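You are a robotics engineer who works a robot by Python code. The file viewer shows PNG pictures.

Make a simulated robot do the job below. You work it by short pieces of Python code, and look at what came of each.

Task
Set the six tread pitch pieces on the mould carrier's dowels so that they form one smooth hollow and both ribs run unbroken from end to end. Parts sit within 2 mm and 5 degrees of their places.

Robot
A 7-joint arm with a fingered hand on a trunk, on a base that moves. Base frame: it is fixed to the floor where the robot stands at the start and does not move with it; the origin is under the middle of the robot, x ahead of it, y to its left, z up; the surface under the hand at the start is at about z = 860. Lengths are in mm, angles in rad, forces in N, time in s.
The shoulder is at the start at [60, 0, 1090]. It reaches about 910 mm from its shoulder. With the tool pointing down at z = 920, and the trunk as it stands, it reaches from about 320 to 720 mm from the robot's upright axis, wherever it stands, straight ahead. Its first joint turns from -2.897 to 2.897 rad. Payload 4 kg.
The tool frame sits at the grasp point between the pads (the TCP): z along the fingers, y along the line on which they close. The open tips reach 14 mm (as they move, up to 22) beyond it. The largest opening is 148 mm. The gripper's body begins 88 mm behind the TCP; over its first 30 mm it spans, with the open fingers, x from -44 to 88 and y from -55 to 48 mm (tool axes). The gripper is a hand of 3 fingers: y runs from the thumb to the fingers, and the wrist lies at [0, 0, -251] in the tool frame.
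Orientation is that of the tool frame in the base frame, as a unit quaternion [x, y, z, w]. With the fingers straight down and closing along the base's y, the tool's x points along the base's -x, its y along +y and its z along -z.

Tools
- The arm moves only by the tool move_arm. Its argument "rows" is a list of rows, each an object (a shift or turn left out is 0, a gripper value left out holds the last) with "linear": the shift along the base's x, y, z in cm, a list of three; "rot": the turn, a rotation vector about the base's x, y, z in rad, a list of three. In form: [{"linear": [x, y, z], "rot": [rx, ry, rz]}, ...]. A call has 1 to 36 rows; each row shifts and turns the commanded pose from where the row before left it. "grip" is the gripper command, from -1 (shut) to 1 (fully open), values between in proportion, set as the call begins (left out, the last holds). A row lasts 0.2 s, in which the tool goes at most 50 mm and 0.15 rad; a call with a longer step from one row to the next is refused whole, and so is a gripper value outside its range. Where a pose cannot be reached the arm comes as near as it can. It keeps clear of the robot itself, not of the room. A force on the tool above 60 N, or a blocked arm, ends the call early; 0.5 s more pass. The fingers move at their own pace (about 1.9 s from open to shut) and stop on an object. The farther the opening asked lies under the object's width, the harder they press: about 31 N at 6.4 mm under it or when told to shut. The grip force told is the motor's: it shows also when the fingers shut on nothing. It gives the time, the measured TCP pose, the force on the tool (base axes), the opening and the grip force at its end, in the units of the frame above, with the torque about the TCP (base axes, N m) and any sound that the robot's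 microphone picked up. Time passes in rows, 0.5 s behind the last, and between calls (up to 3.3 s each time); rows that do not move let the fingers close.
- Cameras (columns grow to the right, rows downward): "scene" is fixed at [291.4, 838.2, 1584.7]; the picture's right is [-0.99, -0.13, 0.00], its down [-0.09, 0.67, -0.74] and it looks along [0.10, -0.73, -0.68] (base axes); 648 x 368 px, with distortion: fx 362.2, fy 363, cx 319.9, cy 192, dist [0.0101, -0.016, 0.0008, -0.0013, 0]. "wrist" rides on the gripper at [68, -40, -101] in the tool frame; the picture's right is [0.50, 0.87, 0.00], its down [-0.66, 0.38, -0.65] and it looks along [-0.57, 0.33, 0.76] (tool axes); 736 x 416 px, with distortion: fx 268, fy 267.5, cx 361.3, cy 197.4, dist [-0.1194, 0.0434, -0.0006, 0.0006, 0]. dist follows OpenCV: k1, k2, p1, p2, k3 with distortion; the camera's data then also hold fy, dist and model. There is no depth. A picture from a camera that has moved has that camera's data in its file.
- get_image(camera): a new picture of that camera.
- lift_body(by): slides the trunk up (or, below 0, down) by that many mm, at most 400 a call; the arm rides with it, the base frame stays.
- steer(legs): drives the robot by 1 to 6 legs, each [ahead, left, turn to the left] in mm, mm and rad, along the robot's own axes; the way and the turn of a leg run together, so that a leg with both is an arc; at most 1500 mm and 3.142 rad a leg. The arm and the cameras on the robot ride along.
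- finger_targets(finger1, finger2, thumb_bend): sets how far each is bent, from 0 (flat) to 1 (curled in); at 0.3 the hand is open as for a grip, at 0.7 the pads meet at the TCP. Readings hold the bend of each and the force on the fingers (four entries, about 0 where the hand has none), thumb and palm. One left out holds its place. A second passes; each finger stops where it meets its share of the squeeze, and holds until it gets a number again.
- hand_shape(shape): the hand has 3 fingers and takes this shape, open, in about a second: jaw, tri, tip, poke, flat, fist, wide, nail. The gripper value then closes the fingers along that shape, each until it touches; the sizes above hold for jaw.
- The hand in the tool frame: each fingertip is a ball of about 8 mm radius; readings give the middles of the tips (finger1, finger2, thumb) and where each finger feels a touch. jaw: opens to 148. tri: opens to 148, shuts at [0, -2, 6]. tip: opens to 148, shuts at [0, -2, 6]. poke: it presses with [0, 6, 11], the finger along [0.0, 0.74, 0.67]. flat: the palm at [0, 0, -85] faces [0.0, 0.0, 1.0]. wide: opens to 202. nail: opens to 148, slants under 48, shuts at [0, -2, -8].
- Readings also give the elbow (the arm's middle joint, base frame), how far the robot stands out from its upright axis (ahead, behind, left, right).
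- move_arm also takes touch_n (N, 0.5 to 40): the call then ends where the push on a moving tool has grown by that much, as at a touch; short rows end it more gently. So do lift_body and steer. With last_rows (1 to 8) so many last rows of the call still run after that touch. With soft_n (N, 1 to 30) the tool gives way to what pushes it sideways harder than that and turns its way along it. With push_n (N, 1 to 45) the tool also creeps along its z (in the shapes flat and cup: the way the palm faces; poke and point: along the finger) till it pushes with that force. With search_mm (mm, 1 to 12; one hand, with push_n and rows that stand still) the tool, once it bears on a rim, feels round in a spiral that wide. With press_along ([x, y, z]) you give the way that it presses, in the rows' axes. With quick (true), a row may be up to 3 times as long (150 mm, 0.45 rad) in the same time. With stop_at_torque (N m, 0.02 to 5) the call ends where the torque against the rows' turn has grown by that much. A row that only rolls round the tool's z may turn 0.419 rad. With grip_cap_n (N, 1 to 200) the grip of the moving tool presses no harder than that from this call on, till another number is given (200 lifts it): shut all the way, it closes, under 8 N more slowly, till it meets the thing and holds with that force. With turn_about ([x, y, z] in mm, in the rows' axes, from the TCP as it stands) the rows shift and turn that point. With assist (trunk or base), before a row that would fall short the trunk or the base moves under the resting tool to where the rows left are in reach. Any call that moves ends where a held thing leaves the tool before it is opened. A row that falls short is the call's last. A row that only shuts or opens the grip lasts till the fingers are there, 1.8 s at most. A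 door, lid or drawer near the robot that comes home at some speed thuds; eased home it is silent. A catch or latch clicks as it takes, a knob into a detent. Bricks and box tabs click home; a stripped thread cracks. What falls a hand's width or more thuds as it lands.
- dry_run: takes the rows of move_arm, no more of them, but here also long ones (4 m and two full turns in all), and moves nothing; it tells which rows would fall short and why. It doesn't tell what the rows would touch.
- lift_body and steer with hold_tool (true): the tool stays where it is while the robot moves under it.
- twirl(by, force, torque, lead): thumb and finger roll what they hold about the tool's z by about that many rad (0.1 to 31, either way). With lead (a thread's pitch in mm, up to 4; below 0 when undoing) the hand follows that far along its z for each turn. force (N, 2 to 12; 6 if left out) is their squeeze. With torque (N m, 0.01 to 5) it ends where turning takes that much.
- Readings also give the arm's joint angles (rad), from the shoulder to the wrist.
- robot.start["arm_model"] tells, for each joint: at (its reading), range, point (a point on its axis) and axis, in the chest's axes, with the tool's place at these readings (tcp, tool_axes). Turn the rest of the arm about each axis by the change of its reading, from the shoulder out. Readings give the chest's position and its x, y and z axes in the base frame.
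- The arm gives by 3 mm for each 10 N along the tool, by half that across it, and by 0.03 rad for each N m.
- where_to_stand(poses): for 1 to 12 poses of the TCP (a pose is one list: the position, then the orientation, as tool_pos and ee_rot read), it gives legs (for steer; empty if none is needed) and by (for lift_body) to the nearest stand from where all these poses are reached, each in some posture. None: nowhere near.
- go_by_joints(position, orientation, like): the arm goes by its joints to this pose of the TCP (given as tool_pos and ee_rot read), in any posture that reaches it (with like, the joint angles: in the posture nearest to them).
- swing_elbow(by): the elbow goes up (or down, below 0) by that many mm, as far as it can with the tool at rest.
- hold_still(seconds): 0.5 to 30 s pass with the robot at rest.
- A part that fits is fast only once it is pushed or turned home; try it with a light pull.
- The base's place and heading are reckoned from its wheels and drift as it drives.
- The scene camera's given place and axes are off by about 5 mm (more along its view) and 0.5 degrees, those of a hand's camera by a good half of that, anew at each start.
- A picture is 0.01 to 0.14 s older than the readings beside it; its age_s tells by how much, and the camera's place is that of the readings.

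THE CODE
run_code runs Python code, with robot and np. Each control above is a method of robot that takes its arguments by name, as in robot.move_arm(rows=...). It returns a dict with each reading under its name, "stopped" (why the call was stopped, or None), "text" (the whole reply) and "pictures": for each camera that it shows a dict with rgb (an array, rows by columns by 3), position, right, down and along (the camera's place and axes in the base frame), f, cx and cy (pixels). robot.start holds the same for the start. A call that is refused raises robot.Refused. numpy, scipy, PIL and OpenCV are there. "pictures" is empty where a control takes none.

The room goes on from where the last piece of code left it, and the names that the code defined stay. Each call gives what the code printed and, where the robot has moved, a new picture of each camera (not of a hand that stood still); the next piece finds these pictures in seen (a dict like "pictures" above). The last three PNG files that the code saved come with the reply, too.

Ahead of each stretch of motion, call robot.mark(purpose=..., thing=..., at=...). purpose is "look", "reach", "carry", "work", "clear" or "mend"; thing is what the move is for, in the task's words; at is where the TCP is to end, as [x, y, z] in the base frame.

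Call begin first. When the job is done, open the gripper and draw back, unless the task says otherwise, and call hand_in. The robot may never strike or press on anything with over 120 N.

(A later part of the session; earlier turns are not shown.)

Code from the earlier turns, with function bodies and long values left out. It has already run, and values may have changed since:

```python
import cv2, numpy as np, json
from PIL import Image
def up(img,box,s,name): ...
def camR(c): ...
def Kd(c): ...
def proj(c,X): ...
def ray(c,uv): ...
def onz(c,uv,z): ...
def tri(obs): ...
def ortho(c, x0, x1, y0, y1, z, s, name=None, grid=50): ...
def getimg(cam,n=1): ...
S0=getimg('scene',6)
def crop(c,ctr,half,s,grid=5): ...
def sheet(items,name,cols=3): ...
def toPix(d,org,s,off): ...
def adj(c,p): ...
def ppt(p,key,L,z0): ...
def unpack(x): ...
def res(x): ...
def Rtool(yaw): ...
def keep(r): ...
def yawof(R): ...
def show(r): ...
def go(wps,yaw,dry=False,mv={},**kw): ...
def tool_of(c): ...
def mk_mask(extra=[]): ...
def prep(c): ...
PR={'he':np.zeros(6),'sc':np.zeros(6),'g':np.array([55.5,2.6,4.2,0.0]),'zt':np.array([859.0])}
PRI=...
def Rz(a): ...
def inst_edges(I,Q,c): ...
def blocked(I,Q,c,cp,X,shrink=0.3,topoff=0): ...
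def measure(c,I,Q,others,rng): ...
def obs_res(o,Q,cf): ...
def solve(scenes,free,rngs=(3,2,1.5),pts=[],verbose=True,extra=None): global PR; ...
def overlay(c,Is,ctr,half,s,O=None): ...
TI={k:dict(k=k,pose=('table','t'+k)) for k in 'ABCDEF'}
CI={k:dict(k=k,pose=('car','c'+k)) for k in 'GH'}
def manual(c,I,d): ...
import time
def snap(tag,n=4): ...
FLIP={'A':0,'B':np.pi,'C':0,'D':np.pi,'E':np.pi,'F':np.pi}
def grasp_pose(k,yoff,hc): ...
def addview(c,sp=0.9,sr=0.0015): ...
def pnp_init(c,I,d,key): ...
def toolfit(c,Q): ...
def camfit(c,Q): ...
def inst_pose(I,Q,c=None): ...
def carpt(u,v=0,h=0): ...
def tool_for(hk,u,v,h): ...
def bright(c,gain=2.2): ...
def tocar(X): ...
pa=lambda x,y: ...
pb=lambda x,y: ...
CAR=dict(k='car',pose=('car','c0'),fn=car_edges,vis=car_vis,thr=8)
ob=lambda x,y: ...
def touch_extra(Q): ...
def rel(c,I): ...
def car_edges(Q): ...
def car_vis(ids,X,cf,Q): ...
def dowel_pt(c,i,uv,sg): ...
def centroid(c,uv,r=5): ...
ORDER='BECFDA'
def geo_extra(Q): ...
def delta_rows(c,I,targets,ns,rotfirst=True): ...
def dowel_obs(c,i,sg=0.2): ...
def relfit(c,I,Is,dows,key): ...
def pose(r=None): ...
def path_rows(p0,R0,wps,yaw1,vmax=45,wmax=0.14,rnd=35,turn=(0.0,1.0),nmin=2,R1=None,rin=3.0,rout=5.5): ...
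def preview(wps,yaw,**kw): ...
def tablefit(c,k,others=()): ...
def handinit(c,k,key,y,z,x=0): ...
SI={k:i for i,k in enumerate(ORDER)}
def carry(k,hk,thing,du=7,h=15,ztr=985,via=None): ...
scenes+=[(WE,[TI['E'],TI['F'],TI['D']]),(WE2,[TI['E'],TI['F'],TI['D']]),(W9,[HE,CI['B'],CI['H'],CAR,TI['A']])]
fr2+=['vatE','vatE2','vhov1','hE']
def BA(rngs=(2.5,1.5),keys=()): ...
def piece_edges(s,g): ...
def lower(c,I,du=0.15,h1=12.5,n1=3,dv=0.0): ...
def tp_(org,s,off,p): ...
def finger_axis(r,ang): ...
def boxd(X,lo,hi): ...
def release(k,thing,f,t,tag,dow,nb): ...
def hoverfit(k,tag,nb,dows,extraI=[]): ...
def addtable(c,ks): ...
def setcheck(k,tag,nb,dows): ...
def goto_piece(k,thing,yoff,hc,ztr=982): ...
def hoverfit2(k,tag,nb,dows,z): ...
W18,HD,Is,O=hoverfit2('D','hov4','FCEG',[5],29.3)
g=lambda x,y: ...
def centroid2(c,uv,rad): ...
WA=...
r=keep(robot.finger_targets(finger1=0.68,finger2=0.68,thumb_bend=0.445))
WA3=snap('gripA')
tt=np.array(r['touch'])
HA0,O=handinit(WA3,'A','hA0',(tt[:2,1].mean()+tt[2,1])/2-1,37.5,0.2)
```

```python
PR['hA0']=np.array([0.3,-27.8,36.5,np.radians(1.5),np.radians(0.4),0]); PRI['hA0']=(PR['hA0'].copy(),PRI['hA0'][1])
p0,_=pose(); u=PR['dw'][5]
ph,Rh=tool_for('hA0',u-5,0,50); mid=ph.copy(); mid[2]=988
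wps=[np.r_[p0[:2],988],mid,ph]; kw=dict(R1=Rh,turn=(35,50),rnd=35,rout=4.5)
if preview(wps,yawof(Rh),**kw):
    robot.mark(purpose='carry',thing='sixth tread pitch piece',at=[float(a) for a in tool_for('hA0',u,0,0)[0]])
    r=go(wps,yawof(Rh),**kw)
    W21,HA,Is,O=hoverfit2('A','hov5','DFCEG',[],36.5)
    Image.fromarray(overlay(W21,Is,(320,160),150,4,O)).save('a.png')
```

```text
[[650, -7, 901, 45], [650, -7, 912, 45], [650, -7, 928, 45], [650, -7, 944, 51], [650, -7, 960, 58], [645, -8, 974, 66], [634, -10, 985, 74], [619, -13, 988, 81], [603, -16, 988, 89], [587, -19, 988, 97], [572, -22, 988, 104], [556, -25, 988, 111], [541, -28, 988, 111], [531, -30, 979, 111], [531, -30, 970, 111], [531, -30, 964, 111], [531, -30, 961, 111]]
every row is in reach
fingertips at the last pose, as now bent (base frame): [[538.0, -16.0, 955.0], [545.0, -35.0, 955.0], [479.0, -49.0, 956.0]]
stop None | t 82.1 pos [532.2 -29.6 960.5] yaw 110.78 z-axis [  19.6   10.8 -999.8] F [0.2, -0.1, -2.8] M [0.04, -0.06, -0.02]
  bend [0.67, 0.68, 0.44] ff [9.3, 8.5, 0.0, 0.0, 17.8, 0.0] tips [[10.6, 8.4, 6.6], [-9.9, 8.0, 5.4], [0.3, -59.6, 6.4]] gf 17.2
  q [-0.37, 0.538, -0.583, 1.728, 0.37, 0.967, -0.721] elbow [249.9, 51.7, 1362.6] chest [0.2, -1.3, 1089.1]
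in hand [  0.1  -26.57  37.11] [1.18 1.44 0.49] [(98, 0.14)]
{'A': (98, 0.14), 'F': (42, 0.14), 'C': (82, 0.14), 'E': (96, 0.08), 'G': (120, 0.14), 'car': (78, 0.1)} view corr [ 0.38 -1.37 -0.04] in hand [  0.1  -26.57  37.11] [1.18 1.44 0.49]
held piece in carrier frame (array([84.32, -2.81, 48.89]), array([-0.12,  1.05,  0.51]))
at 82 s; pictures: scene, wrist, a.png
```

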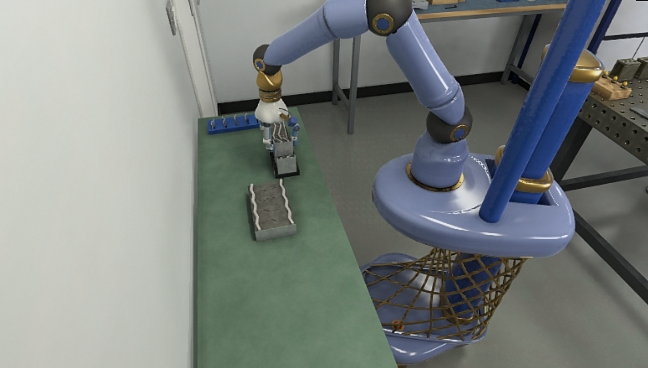

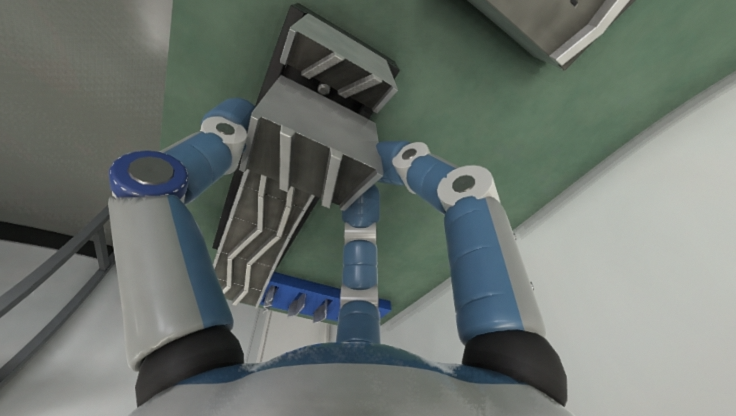

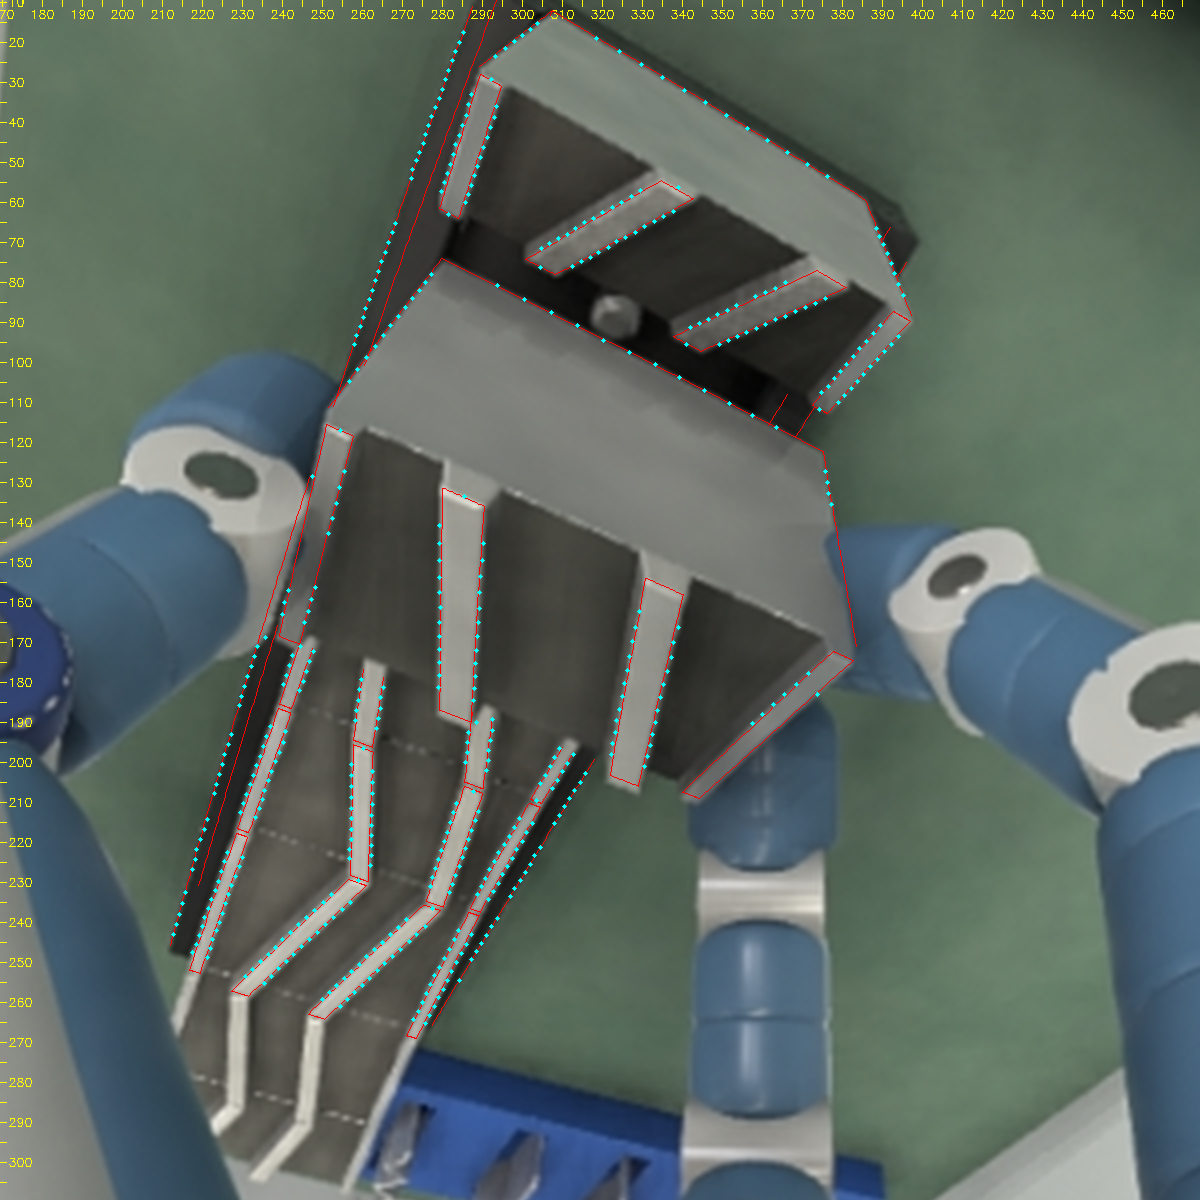

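```python
scenes.append((W21,Is)); fr2.extend(['vhov5','hA']); addtable(WA,'A')
t0=time.time(); O=BA(rngs=(2,1.5),keys=['sD','sA','sG','cG','cD','hA']); print(time.time()-t0); print(rel(W21,HA))
print({o['I']['k']:(len(o['ids']),round(float(np.median(np.abs(obs_res(o,PR,camfit(W21,PR))*o['sig']))),2)) for o in O if o['c'] is W21})
lo=PR['cD'][0]+PR['sD'][0]/2; hi=PR['cG'][0]-PR['sG'][0]/2; print('gap',lo,hi,hi-lo,'mid',(lo+hi)/2,'A width',PR['sA'][0])
```

```text
he [ 1.859  1.383 -1.174 -0.003  0.001  0.002]
zt [857.926]
car [ 535.771 -118.17     1.936  873.889]
dw [-93.117 -56.975 -17.904  21.146  57.203  90.08 ]
gap [0.654]
g [55.817  2.439  3.928  2.007  0.705]
sD [ 29.26   38.692  32.547  -5.13  -16.893  16.774   2.033]
sA [ 35.241  38.3    50.911 -16.663  -6.114   5.176  13.923]
sG [ 17.689  51.74   60.162  -6.188 -15.964  13.778   3.93 ]
cG [117.134  -0.003  -0.   ]
cD [57.329  0.21   3.14 ]
hA [  0.12  -26.44   36.979   0.017   0.024   0.01 ]
184.5456726551056
(array([84.23, -2.91, 48.96]), array([-0.35,  0.97,  0.56]))
{'A': (101, 0.11), 'F': (40, 0.13), 'C': (82, 0.14), 'E': (96, 0.09), 'G': (120, 0.12), 'car': (78, 0.1)}
gap 71.95927207415342 108.28986316447019 36.33059109031677 mid 90.1245676193118 A width 35.24139972533772
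at 82 s; pictures: none, as the robot has not moved
```

```python
um=(lo+hi)/2+0.05
rows,goal=delta_rows(W21,HA,[(um,0,47.5),(um,0,43.5),(um,0,-1.8)],[3,2,10])
r=keep(robot.move_arm(rows=rows,touch_n=6)); show(r)
W22,HAs=setcheck('A','set5','DFCEG',[])
```

```text
stop None | t 85.4 pos [527.3 -24.9 912.7] yaw 110.37 z-axis [  13.2   22.5 -999.7] F [0.9, 1.0, 1.0] M [-0.06, 0.09, -0.03]
  bend [0.67, 0.68, 0.44] ff [9.7, 8.9, 0.0, 0.1, 17.5, 0.1] tips [[10.6, 8.4, 6.6], [-9.9, 8.0, 5.4], [-0.9, -57.7, 7.4]] gf 18.6
  q [-0.358, 0.613, -0.559, 1.782, 0.443, 0.864, -0.766] elbow [271.7, 59.6, 1346.1] chest [0.1, -1.2, 1088.9]
{'A': (73, 0.09), 'D': (90, 0.12), 'F': (97, 0.12), 'C': (74, 0.09), 'E': (48, 0.09), 'G': (98, 0.13), 'car': (31, 0.14)} view corr [-1.2  -0.34 -0.4 ] in hand [  0.49 -26.58  36.69] [1.33 0.79 0.58]
held piece in carrier frame (array([90.72,  0.46,  0.53]), array([ 0.32, -0.24,  0.11]))
slot u 90.07980652502467
at 85 s; pictures: scene, wrist, a.png
```

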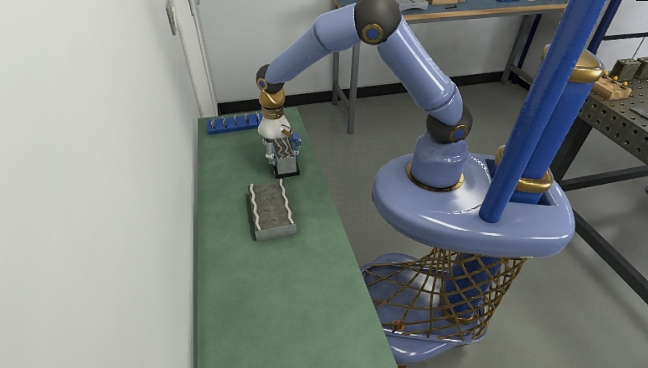

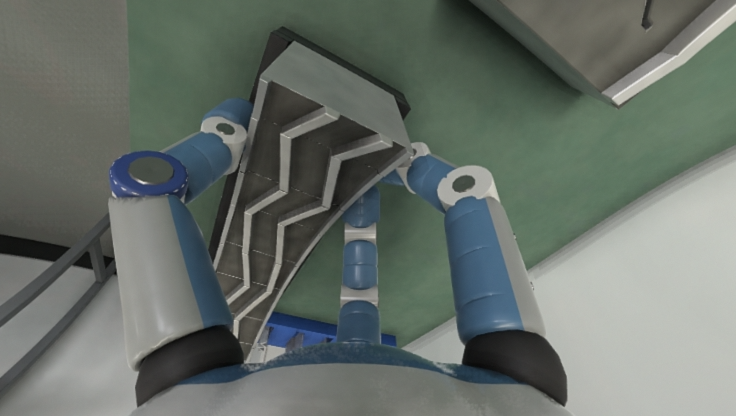

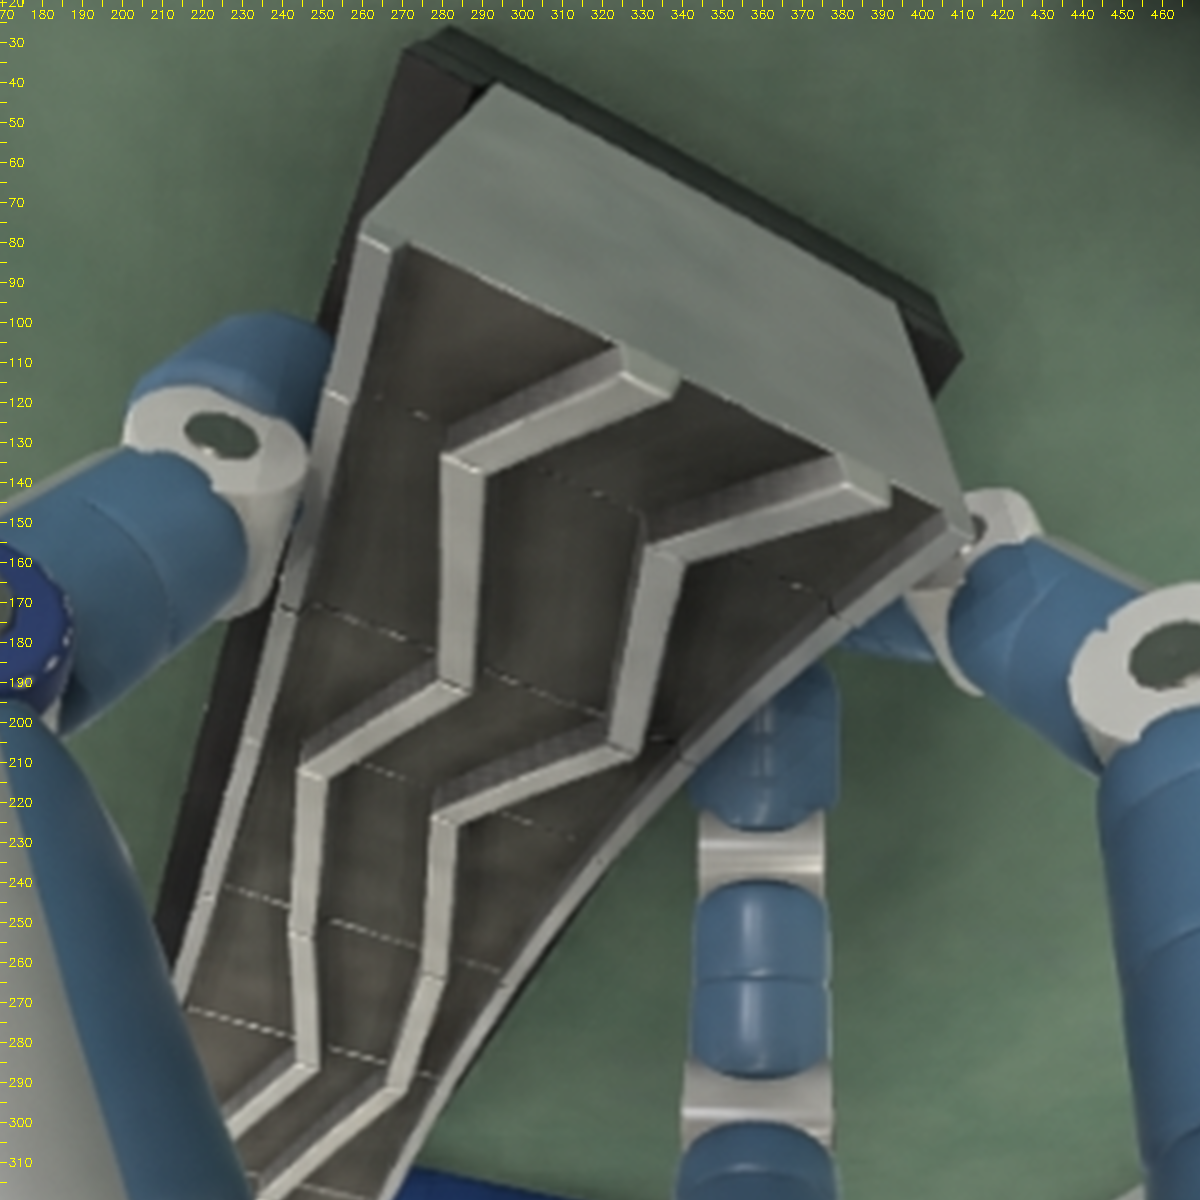

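```python
p0,R0=pose(); pf=p0+[0,0,135]
robot.mark(purpose='clear',thing='sixth tread pitch piece',at=[float(a) for a in pf])
r=keep(robot.finger_targets(finger1=0.3,finger2=0.3,thumb_bend=0.3)); show(r)
if max(r['finger forces'])<0.5:
    r=go([pf],yawof(R0),rin=3,rout=3)
WZ=snap('end',6); SZ=getimg('scene',6)
Image.fromarray(crop(WZ,(300,150),125,5)[0]).save('a.png'); up(SZ['rgb'],(190,100,350,260),7,'s.png')
```

```text
stop None | t 86.6 pos [528.5 -24.9 910. ] yaw 110.37 z-axis [  10.9   19.2 -999.8] F [-0.5, 0.3, -0.6] M [0.0, 0.04, -0.03]
  bend [0.33, 0.34, 0.31] ff [0.0, 0.0, 0.1, 0.0, 0.1, 0.0] tips [[66.0, 38.5, 7.7], [-64.9, 38.3, 7.0], [-0.3, -83.6, 5.9]] gf 0.0
  q [-0.356, 0.616, -0.557, 1.782, 0.445, 0.862, -0.768] elbow [273.1, 60.3, 1345.7] chest [0.1, 0.2, 1089.4]
stop None | t 88.3 pos [ 527.5  -25.2 1047. ] yaw 110.36 z-axis [   0.8   11.6 -999.9] F [0.1, -0.6, 0.2] M [0.02, 0.0, -0.01]
  bend [0.3, 0.3, 0.31] ff [0.0, 0.0, 0.0, 0.1, 0.1, 0.1] tips [[71.0, 40.7, 5.5], [-71.1, 41.5, 6.4], [-0.1, -81.9, 5.8]] gf 0.1
  q [-0.407, 0.433, -0.627, 1.599, 0.278, 1.201, -0.632] elbow [221.6, 47.5, 1383.4] chest [0.2, 0.2, 1089.4]
at 88 s; pictures: scene, wrist, a.png, s.png
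```

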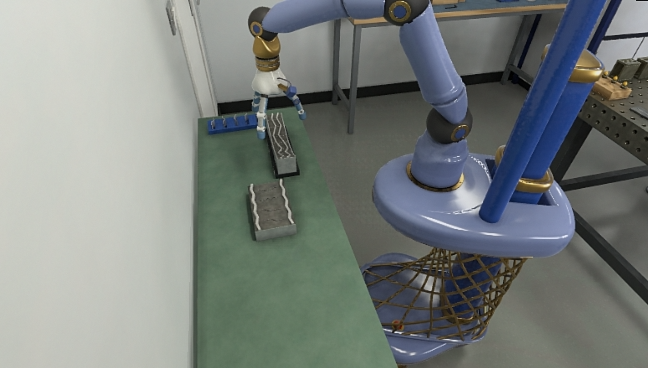

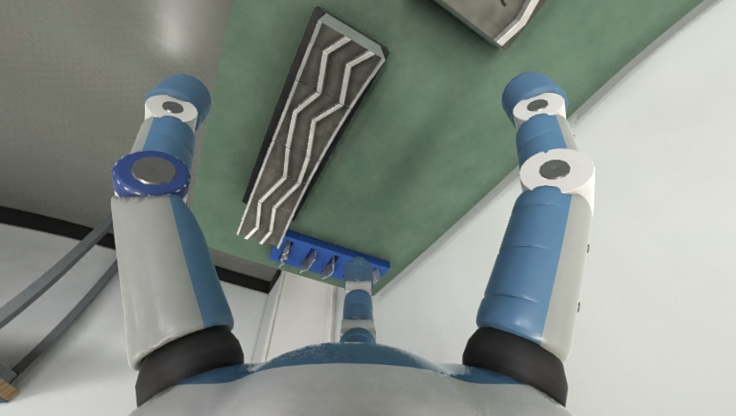

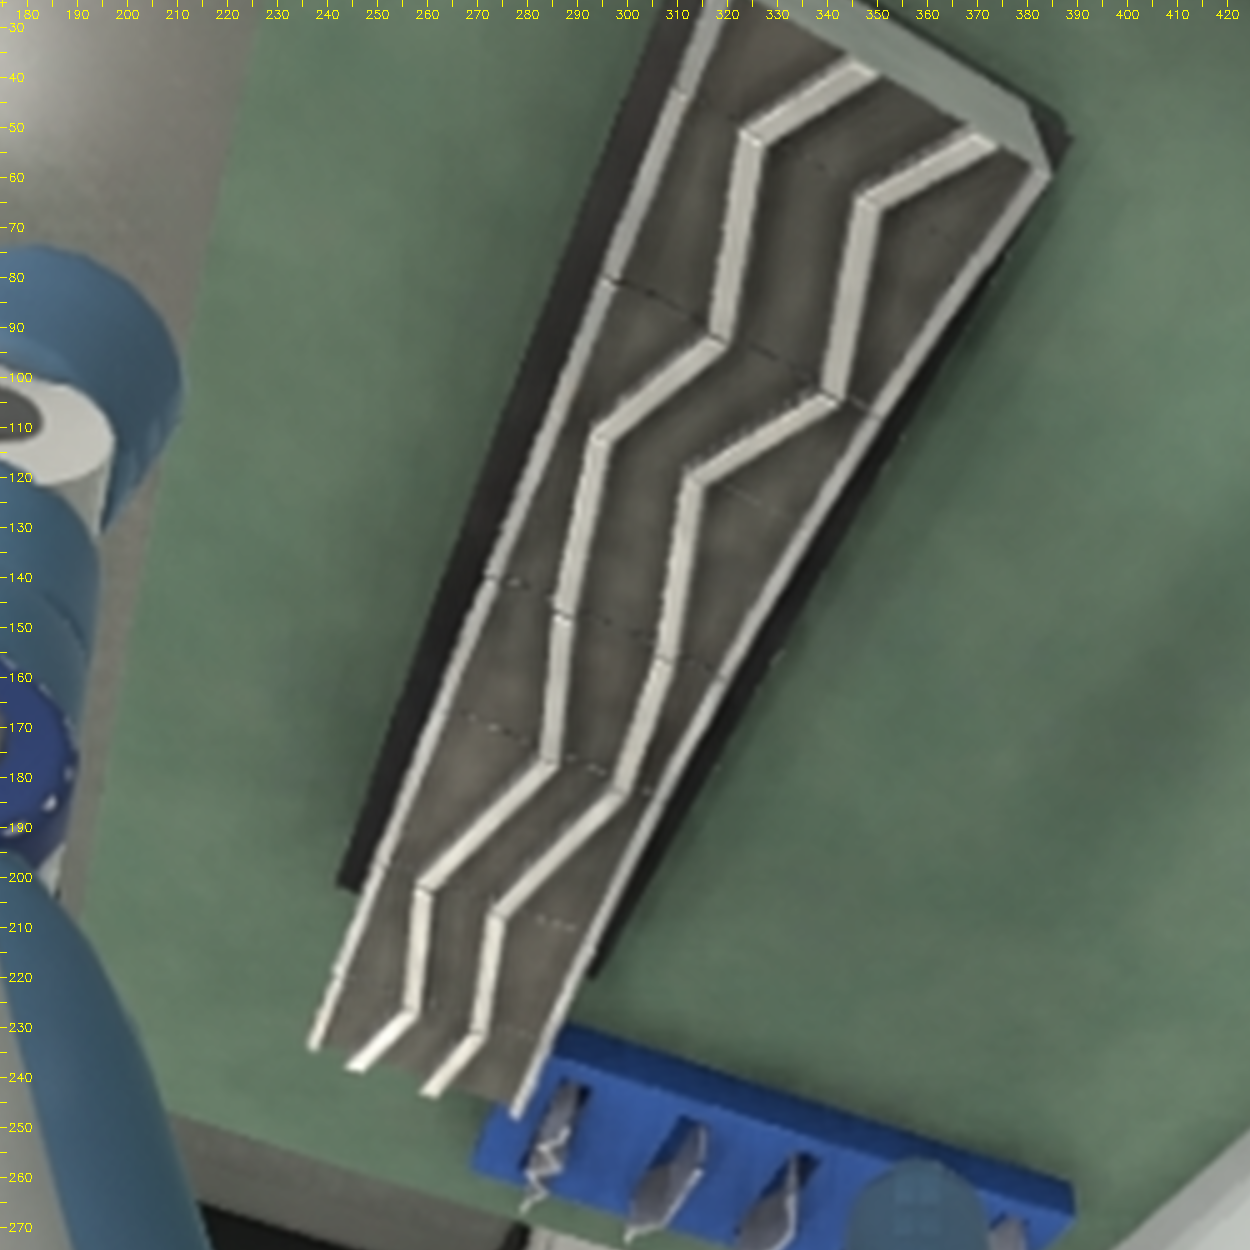

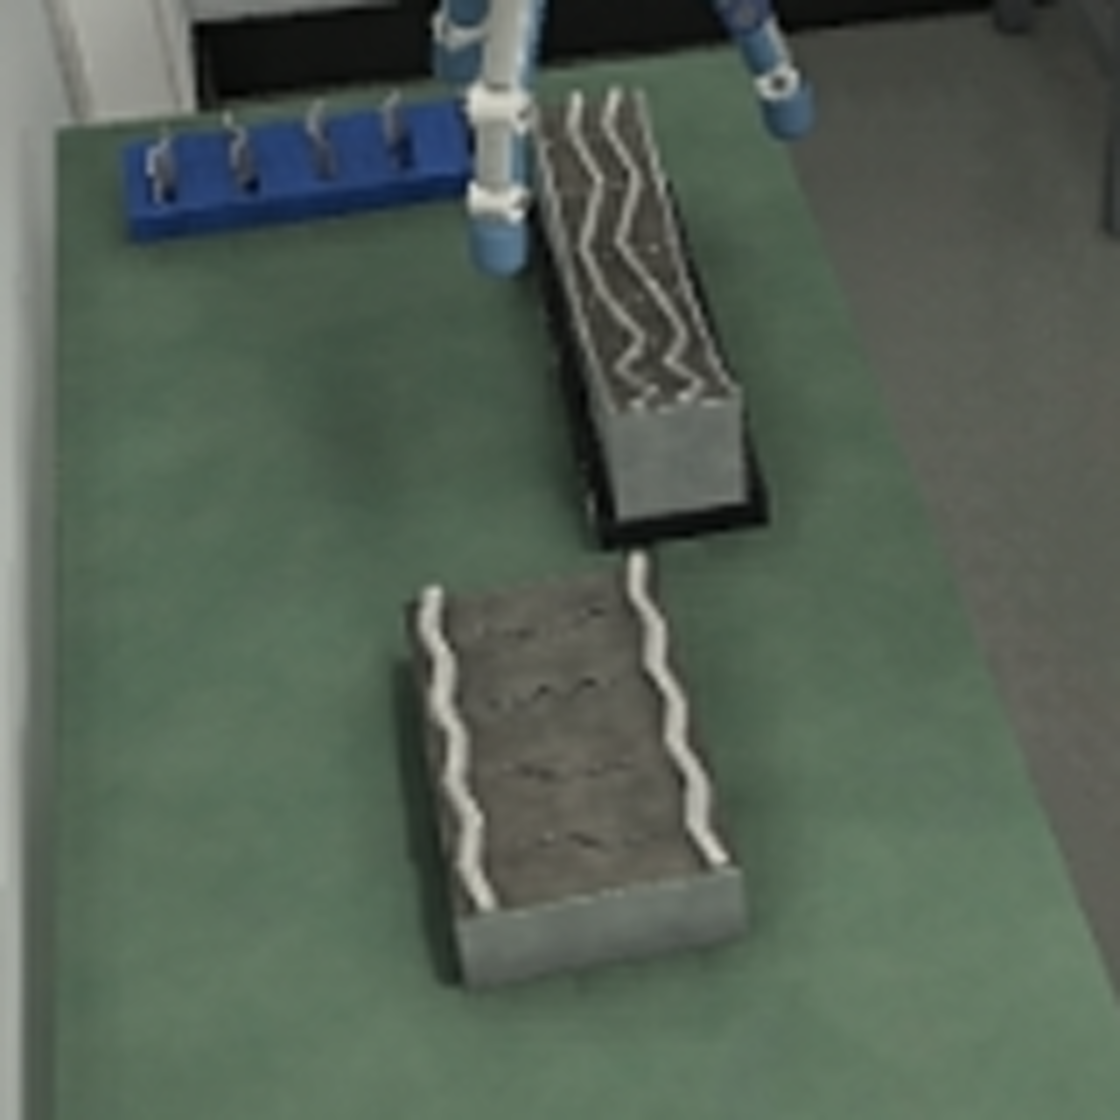

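```python
addview(WZ,1.5,0.002)
PR['cA']=np.array([PR['dw'][5],0,0.]); CI['A']=dict(k='A',pose=('car','cA'))
for k in ORDER: PRI['c'+k]=(np.array([PR['dw'][SI[k]],0,FLIP[k]]),np.array([2,2,0.06]))
Is=[CI[k] for k in 'HBECFDAG']+[CAR]
solve([(WZ,Is)],['vend'],rngs=(3,2),verbose=False)
O=solve([(WZ,Is)],['vend']+['c'+k for k in ORDER],rngs=(2,1.5),verbose=False)
for k in ORDER: print(k,'off its dowel (mm)',PR['c'+k][:2]-[PR['dw'][SI[k]],0],'turn (deg)',round(np.degrees(PR['c'+k][2]-FLIP[k]),2))
print({o['I']['k']:(len(o['ids']),round(float(np.median(np.abs(obs_res(o,PR,camfit(WZ,PR))*o['sig']))),2)) for o in O})
for nm,(x0,y0,x1,y1) in dict(block=(248,184,298,242),rack=(205,112,250,137),carrier_end=(272,162,302,180)).items():
    a=S0['rgb'][y0:y1,x0:x1].mean(-1).astype(np.float32); b=SZ['rgb'][y0:y1,x0:x1].mean(-1).astype(np.float32)
    M=np.eye(2,3,dtype=np.float32); _,M=cv2.findTransformECC(a,b,M,cv2.MOTION_TRANSLATION); print(nm,'shift px',M[:,2])
```

```text
B off its dowel (mm) [-0.31  0.25] turn (deg) 0.27
E off its dowel (mm) [0.1  0.35] turn (deg) -0.25
C off its dowel (mm) [-0.33  0.3 ] turn (deg) -0.43
F off its dowel (mm) [0.81 0.35] turn (deg) -0.11
D off its dowel (mm) [-0.16  0.25] turn (deg) -0.08
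A off its dowel (mm) [0.38 0.21] turn (deg) 0.14
{'H': (32, 0.16), 'B': (53, 0.11), 'E': (86, 0.09), 'C': (73, 0.08), 'F': (92, 0.09), 'D': (77, 0.07), 'A': (102, 0.11), 'G': (81, 0.13), 'car': (111, 0.1)}
block shift px [0.04 0.02]
rack shift px [0.06 0.01]
carrier_end shift px [-0.08  0.02]
at 88 s; pictures: none, as the robot has not moved
```

Request:
hand_in()

```text
Handed in.
```

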